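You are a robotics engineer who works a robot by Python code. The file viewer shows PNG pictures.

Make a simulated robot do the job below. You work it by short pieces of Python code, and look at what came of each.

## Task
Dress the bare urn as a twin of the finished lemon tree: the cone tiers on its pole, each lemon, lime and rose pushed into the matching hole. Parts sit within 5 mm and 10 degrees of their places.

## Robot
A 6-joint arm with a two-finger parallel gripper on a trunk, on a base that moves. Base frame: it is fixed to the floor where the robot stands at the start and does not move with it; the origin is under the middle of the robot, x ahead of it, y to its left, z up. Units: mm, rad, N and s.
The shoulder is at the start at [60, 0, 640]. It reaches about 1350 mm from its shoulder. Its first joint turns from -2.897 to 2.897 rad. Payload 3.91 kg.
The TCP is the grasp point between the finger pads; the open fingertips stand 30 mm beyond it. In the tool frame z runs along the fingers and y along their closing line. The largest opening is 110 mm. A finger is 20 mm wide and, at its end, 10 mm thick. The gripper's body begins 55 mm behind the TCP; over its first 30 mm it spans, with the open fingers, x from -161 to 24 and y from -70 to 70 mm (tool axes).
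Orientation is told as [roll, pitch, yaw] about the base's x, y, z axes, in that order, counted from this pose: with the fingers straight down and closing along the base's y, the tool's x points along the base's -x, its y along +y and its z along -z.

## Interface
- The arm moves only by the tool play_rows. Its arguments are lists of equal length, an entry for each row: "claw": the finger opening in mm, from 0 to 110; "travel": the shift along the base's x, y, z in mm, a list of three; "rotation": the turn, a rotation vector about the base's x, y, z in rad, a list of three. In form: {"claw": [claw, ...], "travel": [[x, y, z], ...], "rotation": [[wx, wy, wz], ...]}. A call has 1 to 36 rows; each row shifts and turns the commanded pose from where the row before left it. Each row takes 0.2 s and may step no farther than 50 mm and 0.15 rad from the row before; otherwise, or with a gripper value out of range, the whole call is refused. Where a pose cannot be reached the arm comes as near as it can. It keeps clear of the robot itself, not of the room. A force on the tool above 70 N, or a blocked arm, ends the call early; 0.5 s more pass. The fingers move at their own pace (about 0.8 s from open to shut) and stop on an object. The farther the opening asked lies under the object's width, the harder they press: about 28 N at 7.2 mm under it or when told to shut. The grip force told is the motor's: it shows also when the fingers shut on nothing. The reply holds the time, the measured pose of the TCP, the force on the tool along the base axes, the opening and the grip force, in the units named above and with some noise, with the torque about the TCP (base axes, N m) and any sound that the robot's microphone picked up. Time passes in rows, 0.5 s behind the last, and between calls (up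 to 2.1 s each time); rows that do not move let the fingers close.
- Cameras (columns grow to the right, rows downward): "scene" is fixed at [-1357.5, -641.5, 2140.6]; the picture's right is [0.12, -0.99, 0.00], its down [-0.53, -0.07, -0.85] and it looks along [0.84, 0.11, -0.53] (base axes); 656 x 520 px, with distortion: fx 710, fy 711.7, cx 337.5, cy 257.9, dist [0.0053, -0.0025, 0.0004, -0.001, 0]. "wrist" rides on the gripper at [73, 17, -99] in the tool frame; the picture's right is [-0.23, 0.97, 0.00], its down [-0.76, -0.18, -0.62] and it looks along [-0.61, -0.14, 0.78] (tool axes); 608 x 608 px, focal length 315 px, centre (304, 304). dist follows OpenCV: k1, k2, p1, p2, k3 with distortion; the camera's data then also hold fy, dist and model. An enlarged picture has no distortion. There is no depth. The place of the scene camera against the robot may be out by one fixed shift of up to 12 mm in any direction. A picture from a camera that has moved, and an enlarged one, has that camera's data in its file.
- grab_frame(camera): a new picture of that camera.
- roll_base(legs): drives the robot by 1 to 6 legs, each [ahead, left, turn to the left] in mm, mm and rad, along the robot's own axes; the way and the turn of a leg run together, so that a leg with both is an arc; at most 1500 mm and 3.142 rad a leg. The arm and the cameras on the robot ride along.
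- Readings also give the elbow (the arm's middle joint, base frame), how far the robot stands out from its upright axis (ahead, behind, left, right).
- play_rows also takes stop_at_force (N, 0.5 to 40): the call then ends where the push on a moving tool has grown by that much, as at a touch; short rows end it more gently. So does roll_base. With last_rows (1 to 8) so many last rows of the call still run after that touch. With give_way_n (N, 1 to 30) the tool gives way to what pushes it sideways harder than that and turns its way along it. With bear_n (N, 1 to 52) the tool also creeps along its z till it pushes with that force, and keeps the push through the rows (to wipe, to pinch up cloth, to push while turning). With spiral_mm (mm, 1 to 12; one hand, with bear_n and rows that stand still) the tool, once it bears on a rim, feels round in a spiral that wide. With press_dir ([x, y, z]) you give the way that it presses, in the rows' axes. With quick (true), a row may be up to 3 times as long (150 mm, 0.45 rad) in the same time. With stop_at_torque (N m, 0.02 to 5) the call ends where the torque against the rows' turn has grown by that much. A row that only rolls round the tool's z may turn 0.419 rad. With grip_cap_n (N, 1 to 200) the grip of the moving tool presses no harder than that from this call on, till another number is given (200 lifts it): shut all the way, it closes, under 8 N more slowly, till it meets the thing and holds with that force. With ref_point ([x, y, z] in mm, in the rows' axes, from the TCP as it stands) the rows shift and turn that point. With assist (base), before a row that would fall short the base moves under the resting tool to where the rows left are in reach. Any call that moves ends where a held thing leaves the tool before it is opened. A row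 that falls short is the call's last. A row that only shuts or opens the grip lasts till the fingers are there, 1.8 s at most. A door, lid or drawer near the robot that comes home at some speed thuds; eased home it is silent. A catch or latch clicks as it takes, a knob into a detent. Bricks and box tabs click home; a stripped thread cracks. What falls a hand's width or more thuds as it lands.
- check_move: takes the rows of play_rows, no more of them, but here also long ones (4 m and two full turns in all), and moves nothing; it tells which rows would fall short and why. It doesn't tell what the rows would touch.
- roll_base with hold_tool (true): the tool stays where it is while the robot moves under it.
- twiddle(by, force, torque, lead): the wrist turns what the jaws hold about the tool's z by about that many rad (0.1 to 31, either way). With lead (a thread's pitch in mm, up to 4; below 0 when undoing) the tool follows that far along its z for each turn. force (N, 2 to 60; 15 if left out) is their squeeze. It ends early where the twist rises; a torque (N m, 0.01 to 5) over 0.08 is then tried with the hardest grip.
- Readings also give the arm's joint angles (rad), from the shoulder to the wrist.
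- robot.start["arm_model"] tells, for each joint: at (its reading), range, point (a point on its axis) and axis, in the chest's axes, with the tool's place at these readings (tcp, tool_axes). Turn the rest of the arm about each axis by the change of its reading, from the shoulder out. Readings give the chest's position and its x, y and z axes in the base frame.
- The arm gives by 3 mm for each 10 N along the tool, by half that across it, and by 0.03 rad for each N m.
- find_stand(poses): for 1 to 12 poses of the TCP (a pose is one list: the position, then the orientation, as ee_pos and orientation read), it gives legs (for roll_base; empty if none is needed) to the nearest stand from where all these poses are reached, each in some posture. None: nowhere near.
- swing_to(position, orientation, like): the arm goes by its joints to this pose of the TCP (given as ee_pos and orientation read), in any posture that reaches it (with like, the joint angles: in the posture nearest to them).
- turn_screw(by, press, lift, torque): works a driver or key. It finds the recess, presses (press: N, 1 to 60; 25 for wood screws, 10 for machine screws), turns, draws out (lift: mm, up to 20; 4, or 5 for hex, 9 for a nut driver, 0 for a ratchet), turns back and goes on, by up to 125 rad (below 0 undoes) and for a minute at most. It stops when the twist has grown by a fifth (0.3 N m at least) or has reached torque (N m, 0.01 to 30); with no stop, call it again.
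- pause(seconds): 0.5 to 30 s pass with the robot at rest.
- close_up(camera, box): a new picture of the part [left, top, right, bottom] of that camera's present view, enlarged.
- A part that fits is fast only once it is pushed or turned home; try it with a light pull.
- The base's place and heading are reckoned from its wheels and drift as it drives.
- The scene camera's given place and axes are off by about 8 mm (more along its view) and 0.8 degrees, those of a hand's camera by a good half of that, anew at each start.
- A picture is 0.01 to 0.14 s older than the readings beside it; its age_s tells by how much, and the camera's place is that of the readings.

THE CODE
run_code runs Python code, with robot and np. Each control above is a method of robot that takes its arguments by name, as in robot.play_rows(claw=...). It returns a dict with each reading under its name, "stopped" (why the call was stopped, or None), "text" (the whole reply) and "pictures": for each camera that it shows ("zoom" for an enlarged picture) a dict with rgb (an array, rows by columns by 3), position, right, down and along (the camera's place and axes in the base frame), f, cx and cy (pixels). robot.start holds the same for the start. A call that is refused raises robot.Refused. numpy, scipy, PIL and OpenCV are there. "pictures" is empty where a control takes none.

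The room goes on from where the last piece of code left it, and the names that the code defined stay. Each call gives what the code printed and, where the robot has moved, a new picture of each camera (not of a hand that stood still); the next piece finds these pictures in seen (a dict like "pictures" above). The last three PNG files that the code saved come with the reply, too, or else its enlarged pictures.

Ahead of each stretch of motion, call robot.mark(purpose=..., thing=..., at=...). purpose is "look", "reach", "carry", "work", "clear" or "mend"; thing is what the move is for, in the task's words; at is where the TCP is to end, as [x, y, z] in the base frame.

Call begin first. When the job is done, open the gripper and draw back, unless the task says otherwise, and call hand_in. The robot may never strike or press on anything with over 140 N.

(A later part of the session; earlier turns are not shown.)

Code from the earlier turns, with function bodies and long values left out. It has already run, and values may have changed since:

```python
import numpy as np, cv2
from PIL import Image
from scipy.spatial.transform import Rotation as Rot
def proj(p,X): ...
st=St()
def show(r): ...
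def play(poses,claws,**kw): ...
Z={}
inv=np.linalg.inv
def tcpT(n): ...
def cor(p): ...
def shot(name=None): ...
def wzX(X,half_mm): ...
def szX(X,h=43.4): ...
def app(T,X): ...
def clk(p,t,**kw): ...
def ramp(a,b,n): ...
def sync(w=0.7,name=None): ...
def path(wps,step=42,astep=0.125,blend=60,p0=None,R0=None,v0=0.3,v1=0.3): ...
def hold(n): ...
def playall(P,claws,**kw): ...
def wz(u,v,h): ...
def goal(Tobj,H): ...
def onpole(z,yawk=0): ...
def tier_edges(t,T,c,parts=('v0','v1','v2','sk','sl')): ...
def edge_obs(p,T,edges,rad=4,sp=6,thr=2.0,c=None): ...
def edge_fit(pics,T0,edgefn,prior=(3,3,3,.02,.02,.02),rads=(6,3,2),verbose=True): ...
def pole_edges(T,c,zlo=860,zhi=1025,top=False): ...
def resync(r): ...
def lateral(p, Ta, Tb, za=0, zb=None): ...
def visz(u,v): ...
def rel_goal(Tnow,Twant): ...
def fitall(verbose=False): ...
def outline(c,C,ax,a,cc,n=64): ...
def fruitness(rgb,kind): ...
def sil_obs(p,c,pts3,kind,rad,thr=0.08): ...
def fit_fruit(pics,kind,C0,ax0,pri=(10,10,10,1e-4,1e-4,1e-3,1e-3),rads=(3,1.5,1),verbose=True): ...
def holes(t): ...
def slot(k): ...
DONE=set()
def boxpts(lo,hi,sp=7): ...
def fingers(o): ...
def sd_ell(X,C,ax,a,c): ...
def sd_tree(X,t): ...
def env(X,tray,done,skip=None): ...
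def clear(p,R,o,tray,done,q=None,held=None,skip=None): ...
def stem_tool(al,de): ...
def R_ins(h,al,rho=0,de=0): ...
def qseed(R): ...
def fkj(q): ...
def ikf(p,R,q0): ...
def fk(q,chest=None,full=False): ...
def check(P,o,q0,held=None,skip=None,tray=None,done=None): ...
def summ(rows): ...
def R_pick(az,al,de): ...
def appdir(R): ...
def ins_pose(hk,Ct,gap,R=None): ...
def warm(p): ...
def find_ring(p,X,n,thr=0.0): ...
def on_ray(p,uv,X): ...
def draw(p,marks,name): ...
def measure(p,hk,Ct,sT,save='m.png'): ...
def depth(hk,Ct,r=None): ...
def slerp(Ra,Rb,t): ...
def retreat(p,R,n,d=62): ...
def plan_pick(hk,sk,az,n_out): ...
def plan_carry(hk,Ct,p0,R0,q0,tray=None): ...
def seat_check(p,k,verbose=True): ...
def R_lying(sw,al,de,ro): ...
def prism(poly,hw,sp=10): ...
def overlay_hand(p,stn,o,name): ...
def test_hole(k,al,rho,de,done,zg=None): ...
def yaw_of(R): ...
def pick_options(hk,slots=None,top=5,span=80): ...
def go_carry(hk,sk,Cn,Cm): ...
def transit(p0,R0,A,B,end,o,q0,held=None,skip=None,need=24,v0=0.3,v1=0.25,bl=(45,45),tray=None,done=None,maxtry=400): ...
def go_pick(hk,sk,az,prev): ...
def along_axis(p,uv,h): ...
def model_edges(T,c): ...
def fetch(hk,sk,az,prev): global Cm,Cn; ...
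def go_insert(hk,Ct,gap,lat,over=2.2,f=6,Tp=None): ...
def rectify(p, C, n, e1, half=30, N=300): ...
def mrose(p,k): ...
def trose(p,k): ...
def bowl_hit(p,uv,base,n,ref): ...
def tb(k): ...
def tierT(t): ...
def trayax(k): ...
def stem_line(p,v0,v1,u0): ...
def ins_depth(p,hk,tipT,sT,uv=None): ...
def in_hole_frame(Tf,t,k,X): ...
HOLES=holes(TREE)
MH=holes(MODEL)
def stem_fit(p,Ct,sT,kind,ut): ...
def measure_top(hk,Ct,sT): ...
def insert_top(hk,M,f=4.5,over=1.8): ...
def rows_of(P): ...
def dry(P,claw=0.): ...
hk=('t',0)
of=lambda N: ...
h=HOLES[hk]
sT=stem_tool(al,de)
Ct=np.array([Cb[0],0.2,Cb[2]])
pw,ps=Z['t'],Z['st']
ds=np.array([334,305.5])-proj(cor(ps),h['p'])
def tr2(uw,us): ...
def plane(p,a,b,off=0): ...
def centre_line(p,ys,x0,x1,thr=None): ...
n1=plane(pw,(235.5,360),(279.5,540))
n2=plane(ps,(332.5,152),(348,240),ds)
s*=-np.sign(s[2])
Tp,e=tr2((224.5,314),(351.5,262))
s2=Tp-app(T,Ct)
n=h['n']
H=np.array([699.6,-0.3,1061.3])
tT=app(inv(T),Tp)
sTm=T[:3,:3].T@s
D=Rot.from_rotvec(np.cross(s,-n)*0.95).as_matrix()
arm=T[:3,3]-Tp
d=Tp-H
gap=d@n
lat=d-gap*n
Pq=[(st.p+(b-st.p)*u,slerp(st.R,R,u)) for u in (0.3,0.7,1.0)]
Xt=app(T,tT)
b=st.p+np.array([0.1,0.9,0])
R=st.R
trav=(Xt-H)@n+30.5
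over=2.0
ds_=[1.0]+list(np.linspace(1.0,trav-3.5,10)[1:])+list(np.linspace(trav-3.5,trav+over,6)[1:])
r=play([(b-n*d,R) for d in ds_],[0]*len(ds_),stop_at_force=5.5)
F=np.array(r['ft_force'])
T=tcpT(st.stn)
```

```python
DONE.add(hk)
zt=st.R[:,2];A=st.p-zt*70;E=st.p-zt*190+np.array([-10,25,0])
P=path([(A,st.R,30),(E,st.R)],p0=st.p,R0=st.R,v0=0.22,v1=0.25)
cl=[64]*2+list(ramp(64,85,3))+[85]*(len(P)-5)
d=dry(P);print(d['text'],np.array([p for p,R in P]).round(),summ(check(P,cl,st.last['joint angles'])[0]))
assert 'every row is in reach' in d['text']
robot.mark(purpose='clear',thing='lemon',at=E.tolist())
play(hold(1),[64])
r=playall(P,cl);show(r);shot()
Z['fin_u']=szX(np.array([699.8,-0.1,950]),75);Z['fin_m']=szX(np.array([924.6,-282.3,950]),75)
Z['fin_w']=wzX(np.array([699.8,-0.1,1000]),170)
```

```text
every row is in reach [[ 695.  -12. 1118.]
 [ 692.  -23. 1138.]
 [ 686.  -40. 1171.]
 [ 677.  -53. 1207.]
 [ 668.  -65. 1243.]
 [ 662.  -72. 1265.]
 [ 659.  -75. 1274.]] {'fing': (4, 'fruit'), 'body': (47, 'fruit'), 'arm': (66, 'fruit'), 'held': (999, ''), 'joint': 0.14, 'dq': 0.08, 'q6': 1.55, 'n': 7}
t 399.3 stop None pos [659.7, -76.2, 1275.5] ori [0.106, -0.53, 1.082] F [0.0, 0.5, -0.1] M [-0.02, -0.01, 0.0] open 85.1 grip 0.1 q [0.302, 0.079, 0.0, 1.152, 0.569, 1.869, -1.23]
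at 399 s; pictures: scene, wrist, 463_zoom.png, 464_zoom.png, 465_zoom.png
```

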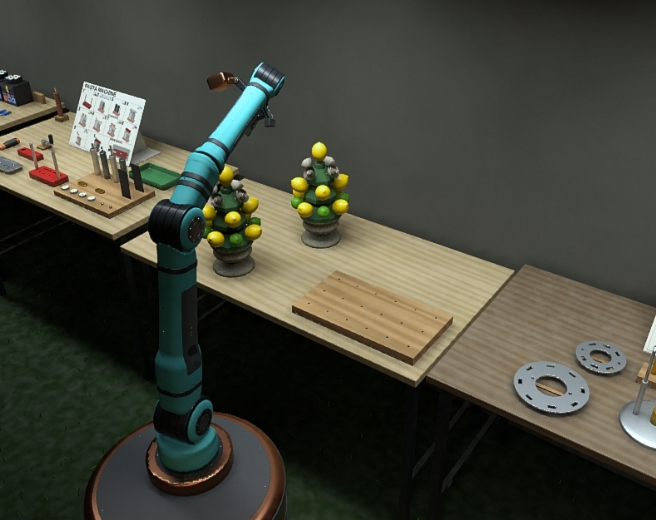

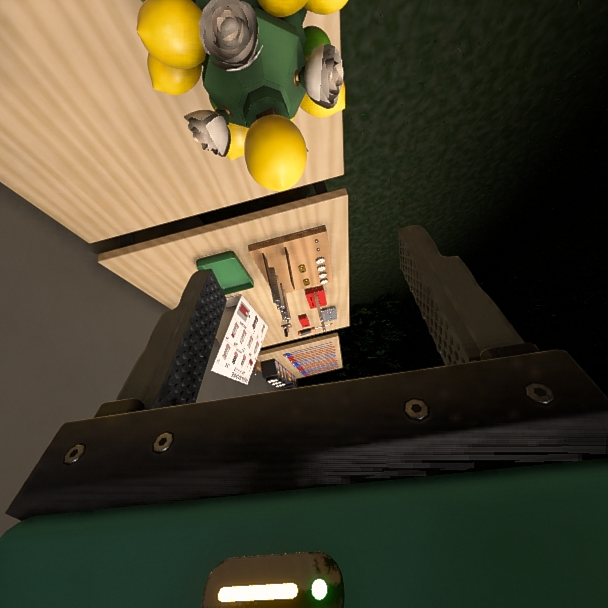

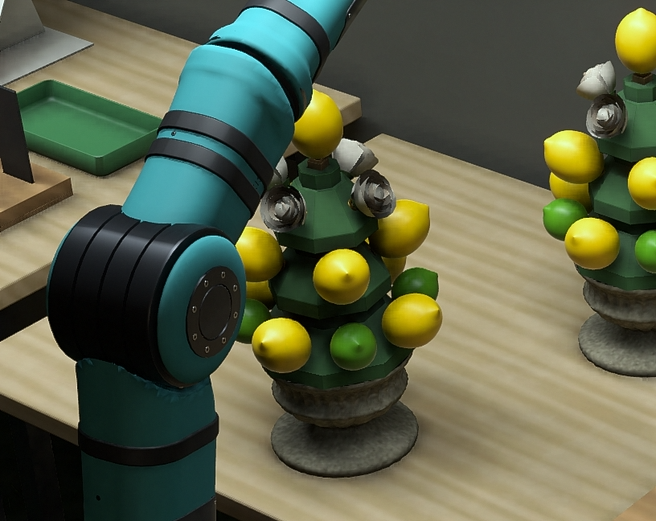

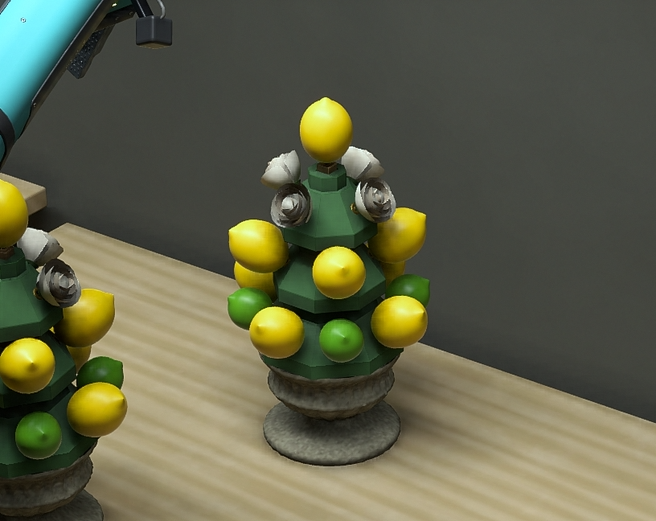

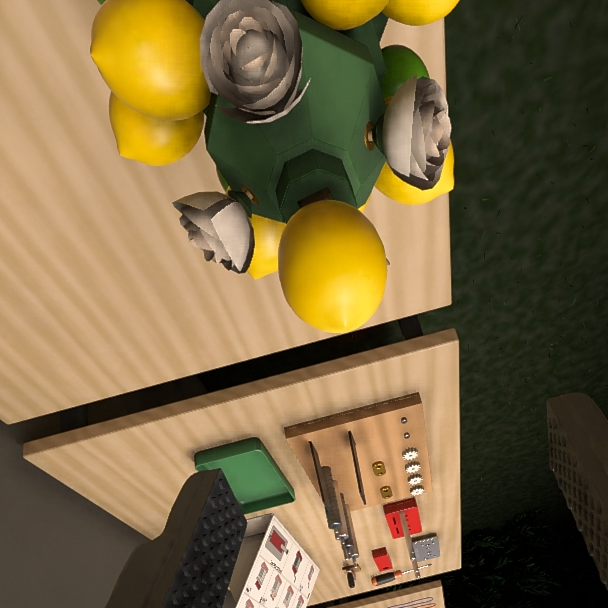

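```python
def tipsheet(Hs,keys,name):
    ims=[]
    for k in keys:
        hh=Hs[k];L_={'lemon':73.3,'lime':56,'rose':45}[hh['kind']];X=hh['p']+hh['n']*L_
        p=szX(X,8);c=cor(p);uv=proj(c,X);im=Image.fromarray(p['rgb']).convert('RGB')
        from PIL import ImageDraw
        d=ImageDraw.Draw(im);s5=5*c['f']/((X-c['position'])@c['along'])
        d.ellipse([uv[0]-s5,uv[1]-s5,uv[0]+s5,uv[1]+s5],outline=(255,0,0))
        im=im.crop((int(uv[0]-150),int(uv[1]-150),int(uv[0]+150),int(uv[1]+150))).resize((200,200));ImageDraw.Draw(im).text((3,3),name+str(k),fill=(0,200,255));ims.append(im)
    return ims
keys=[('t',0),('s',4),('s',6),('m',5),('m',7),('b',4),('b',5),('b',6),('b',7),('s',0)]
a=tipsheet(HOLES,keys,'urn');b=tipsheet(MH,keys,'model')
W=Image.new('RGB',(1000,800))
for i in range(10):
    W.paste(a[i],((i%5)*200,(i//5)*400));W.paste(b[i],((i%5)*200,(i//5)*400+200))
W.save('sheet.png')
s0=robot.start['pictures']['scene']['rgb'];s1=robot.grab_frame(camera='scene')['pictures']['scene']['rgb']
Image.fromarray(np.hstack([s0,s1])).save('ba.png')
```

```text
at 399 s; pictures: sheet.png, ba.png
```

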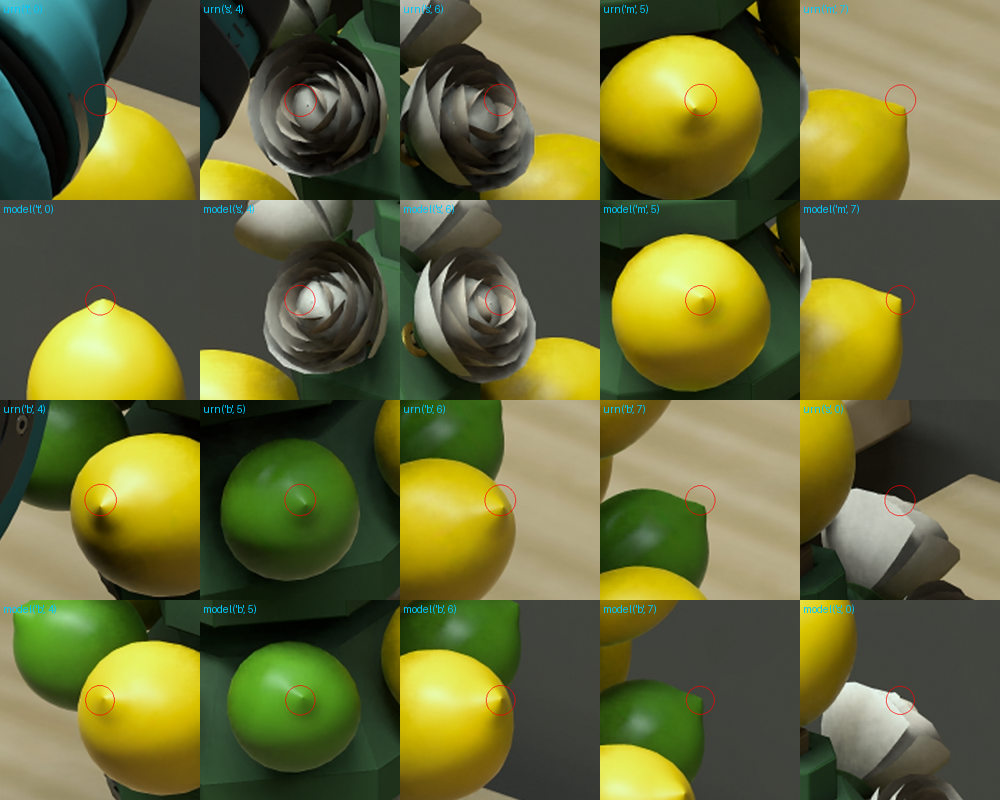

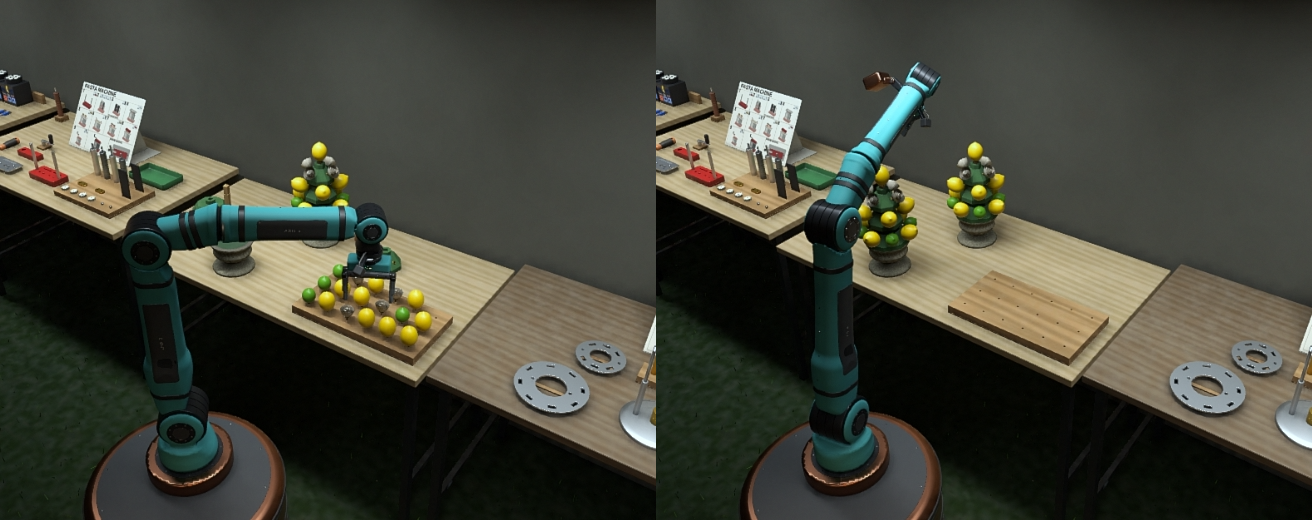

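Request:
hand_in()

```text
Handed in.
```

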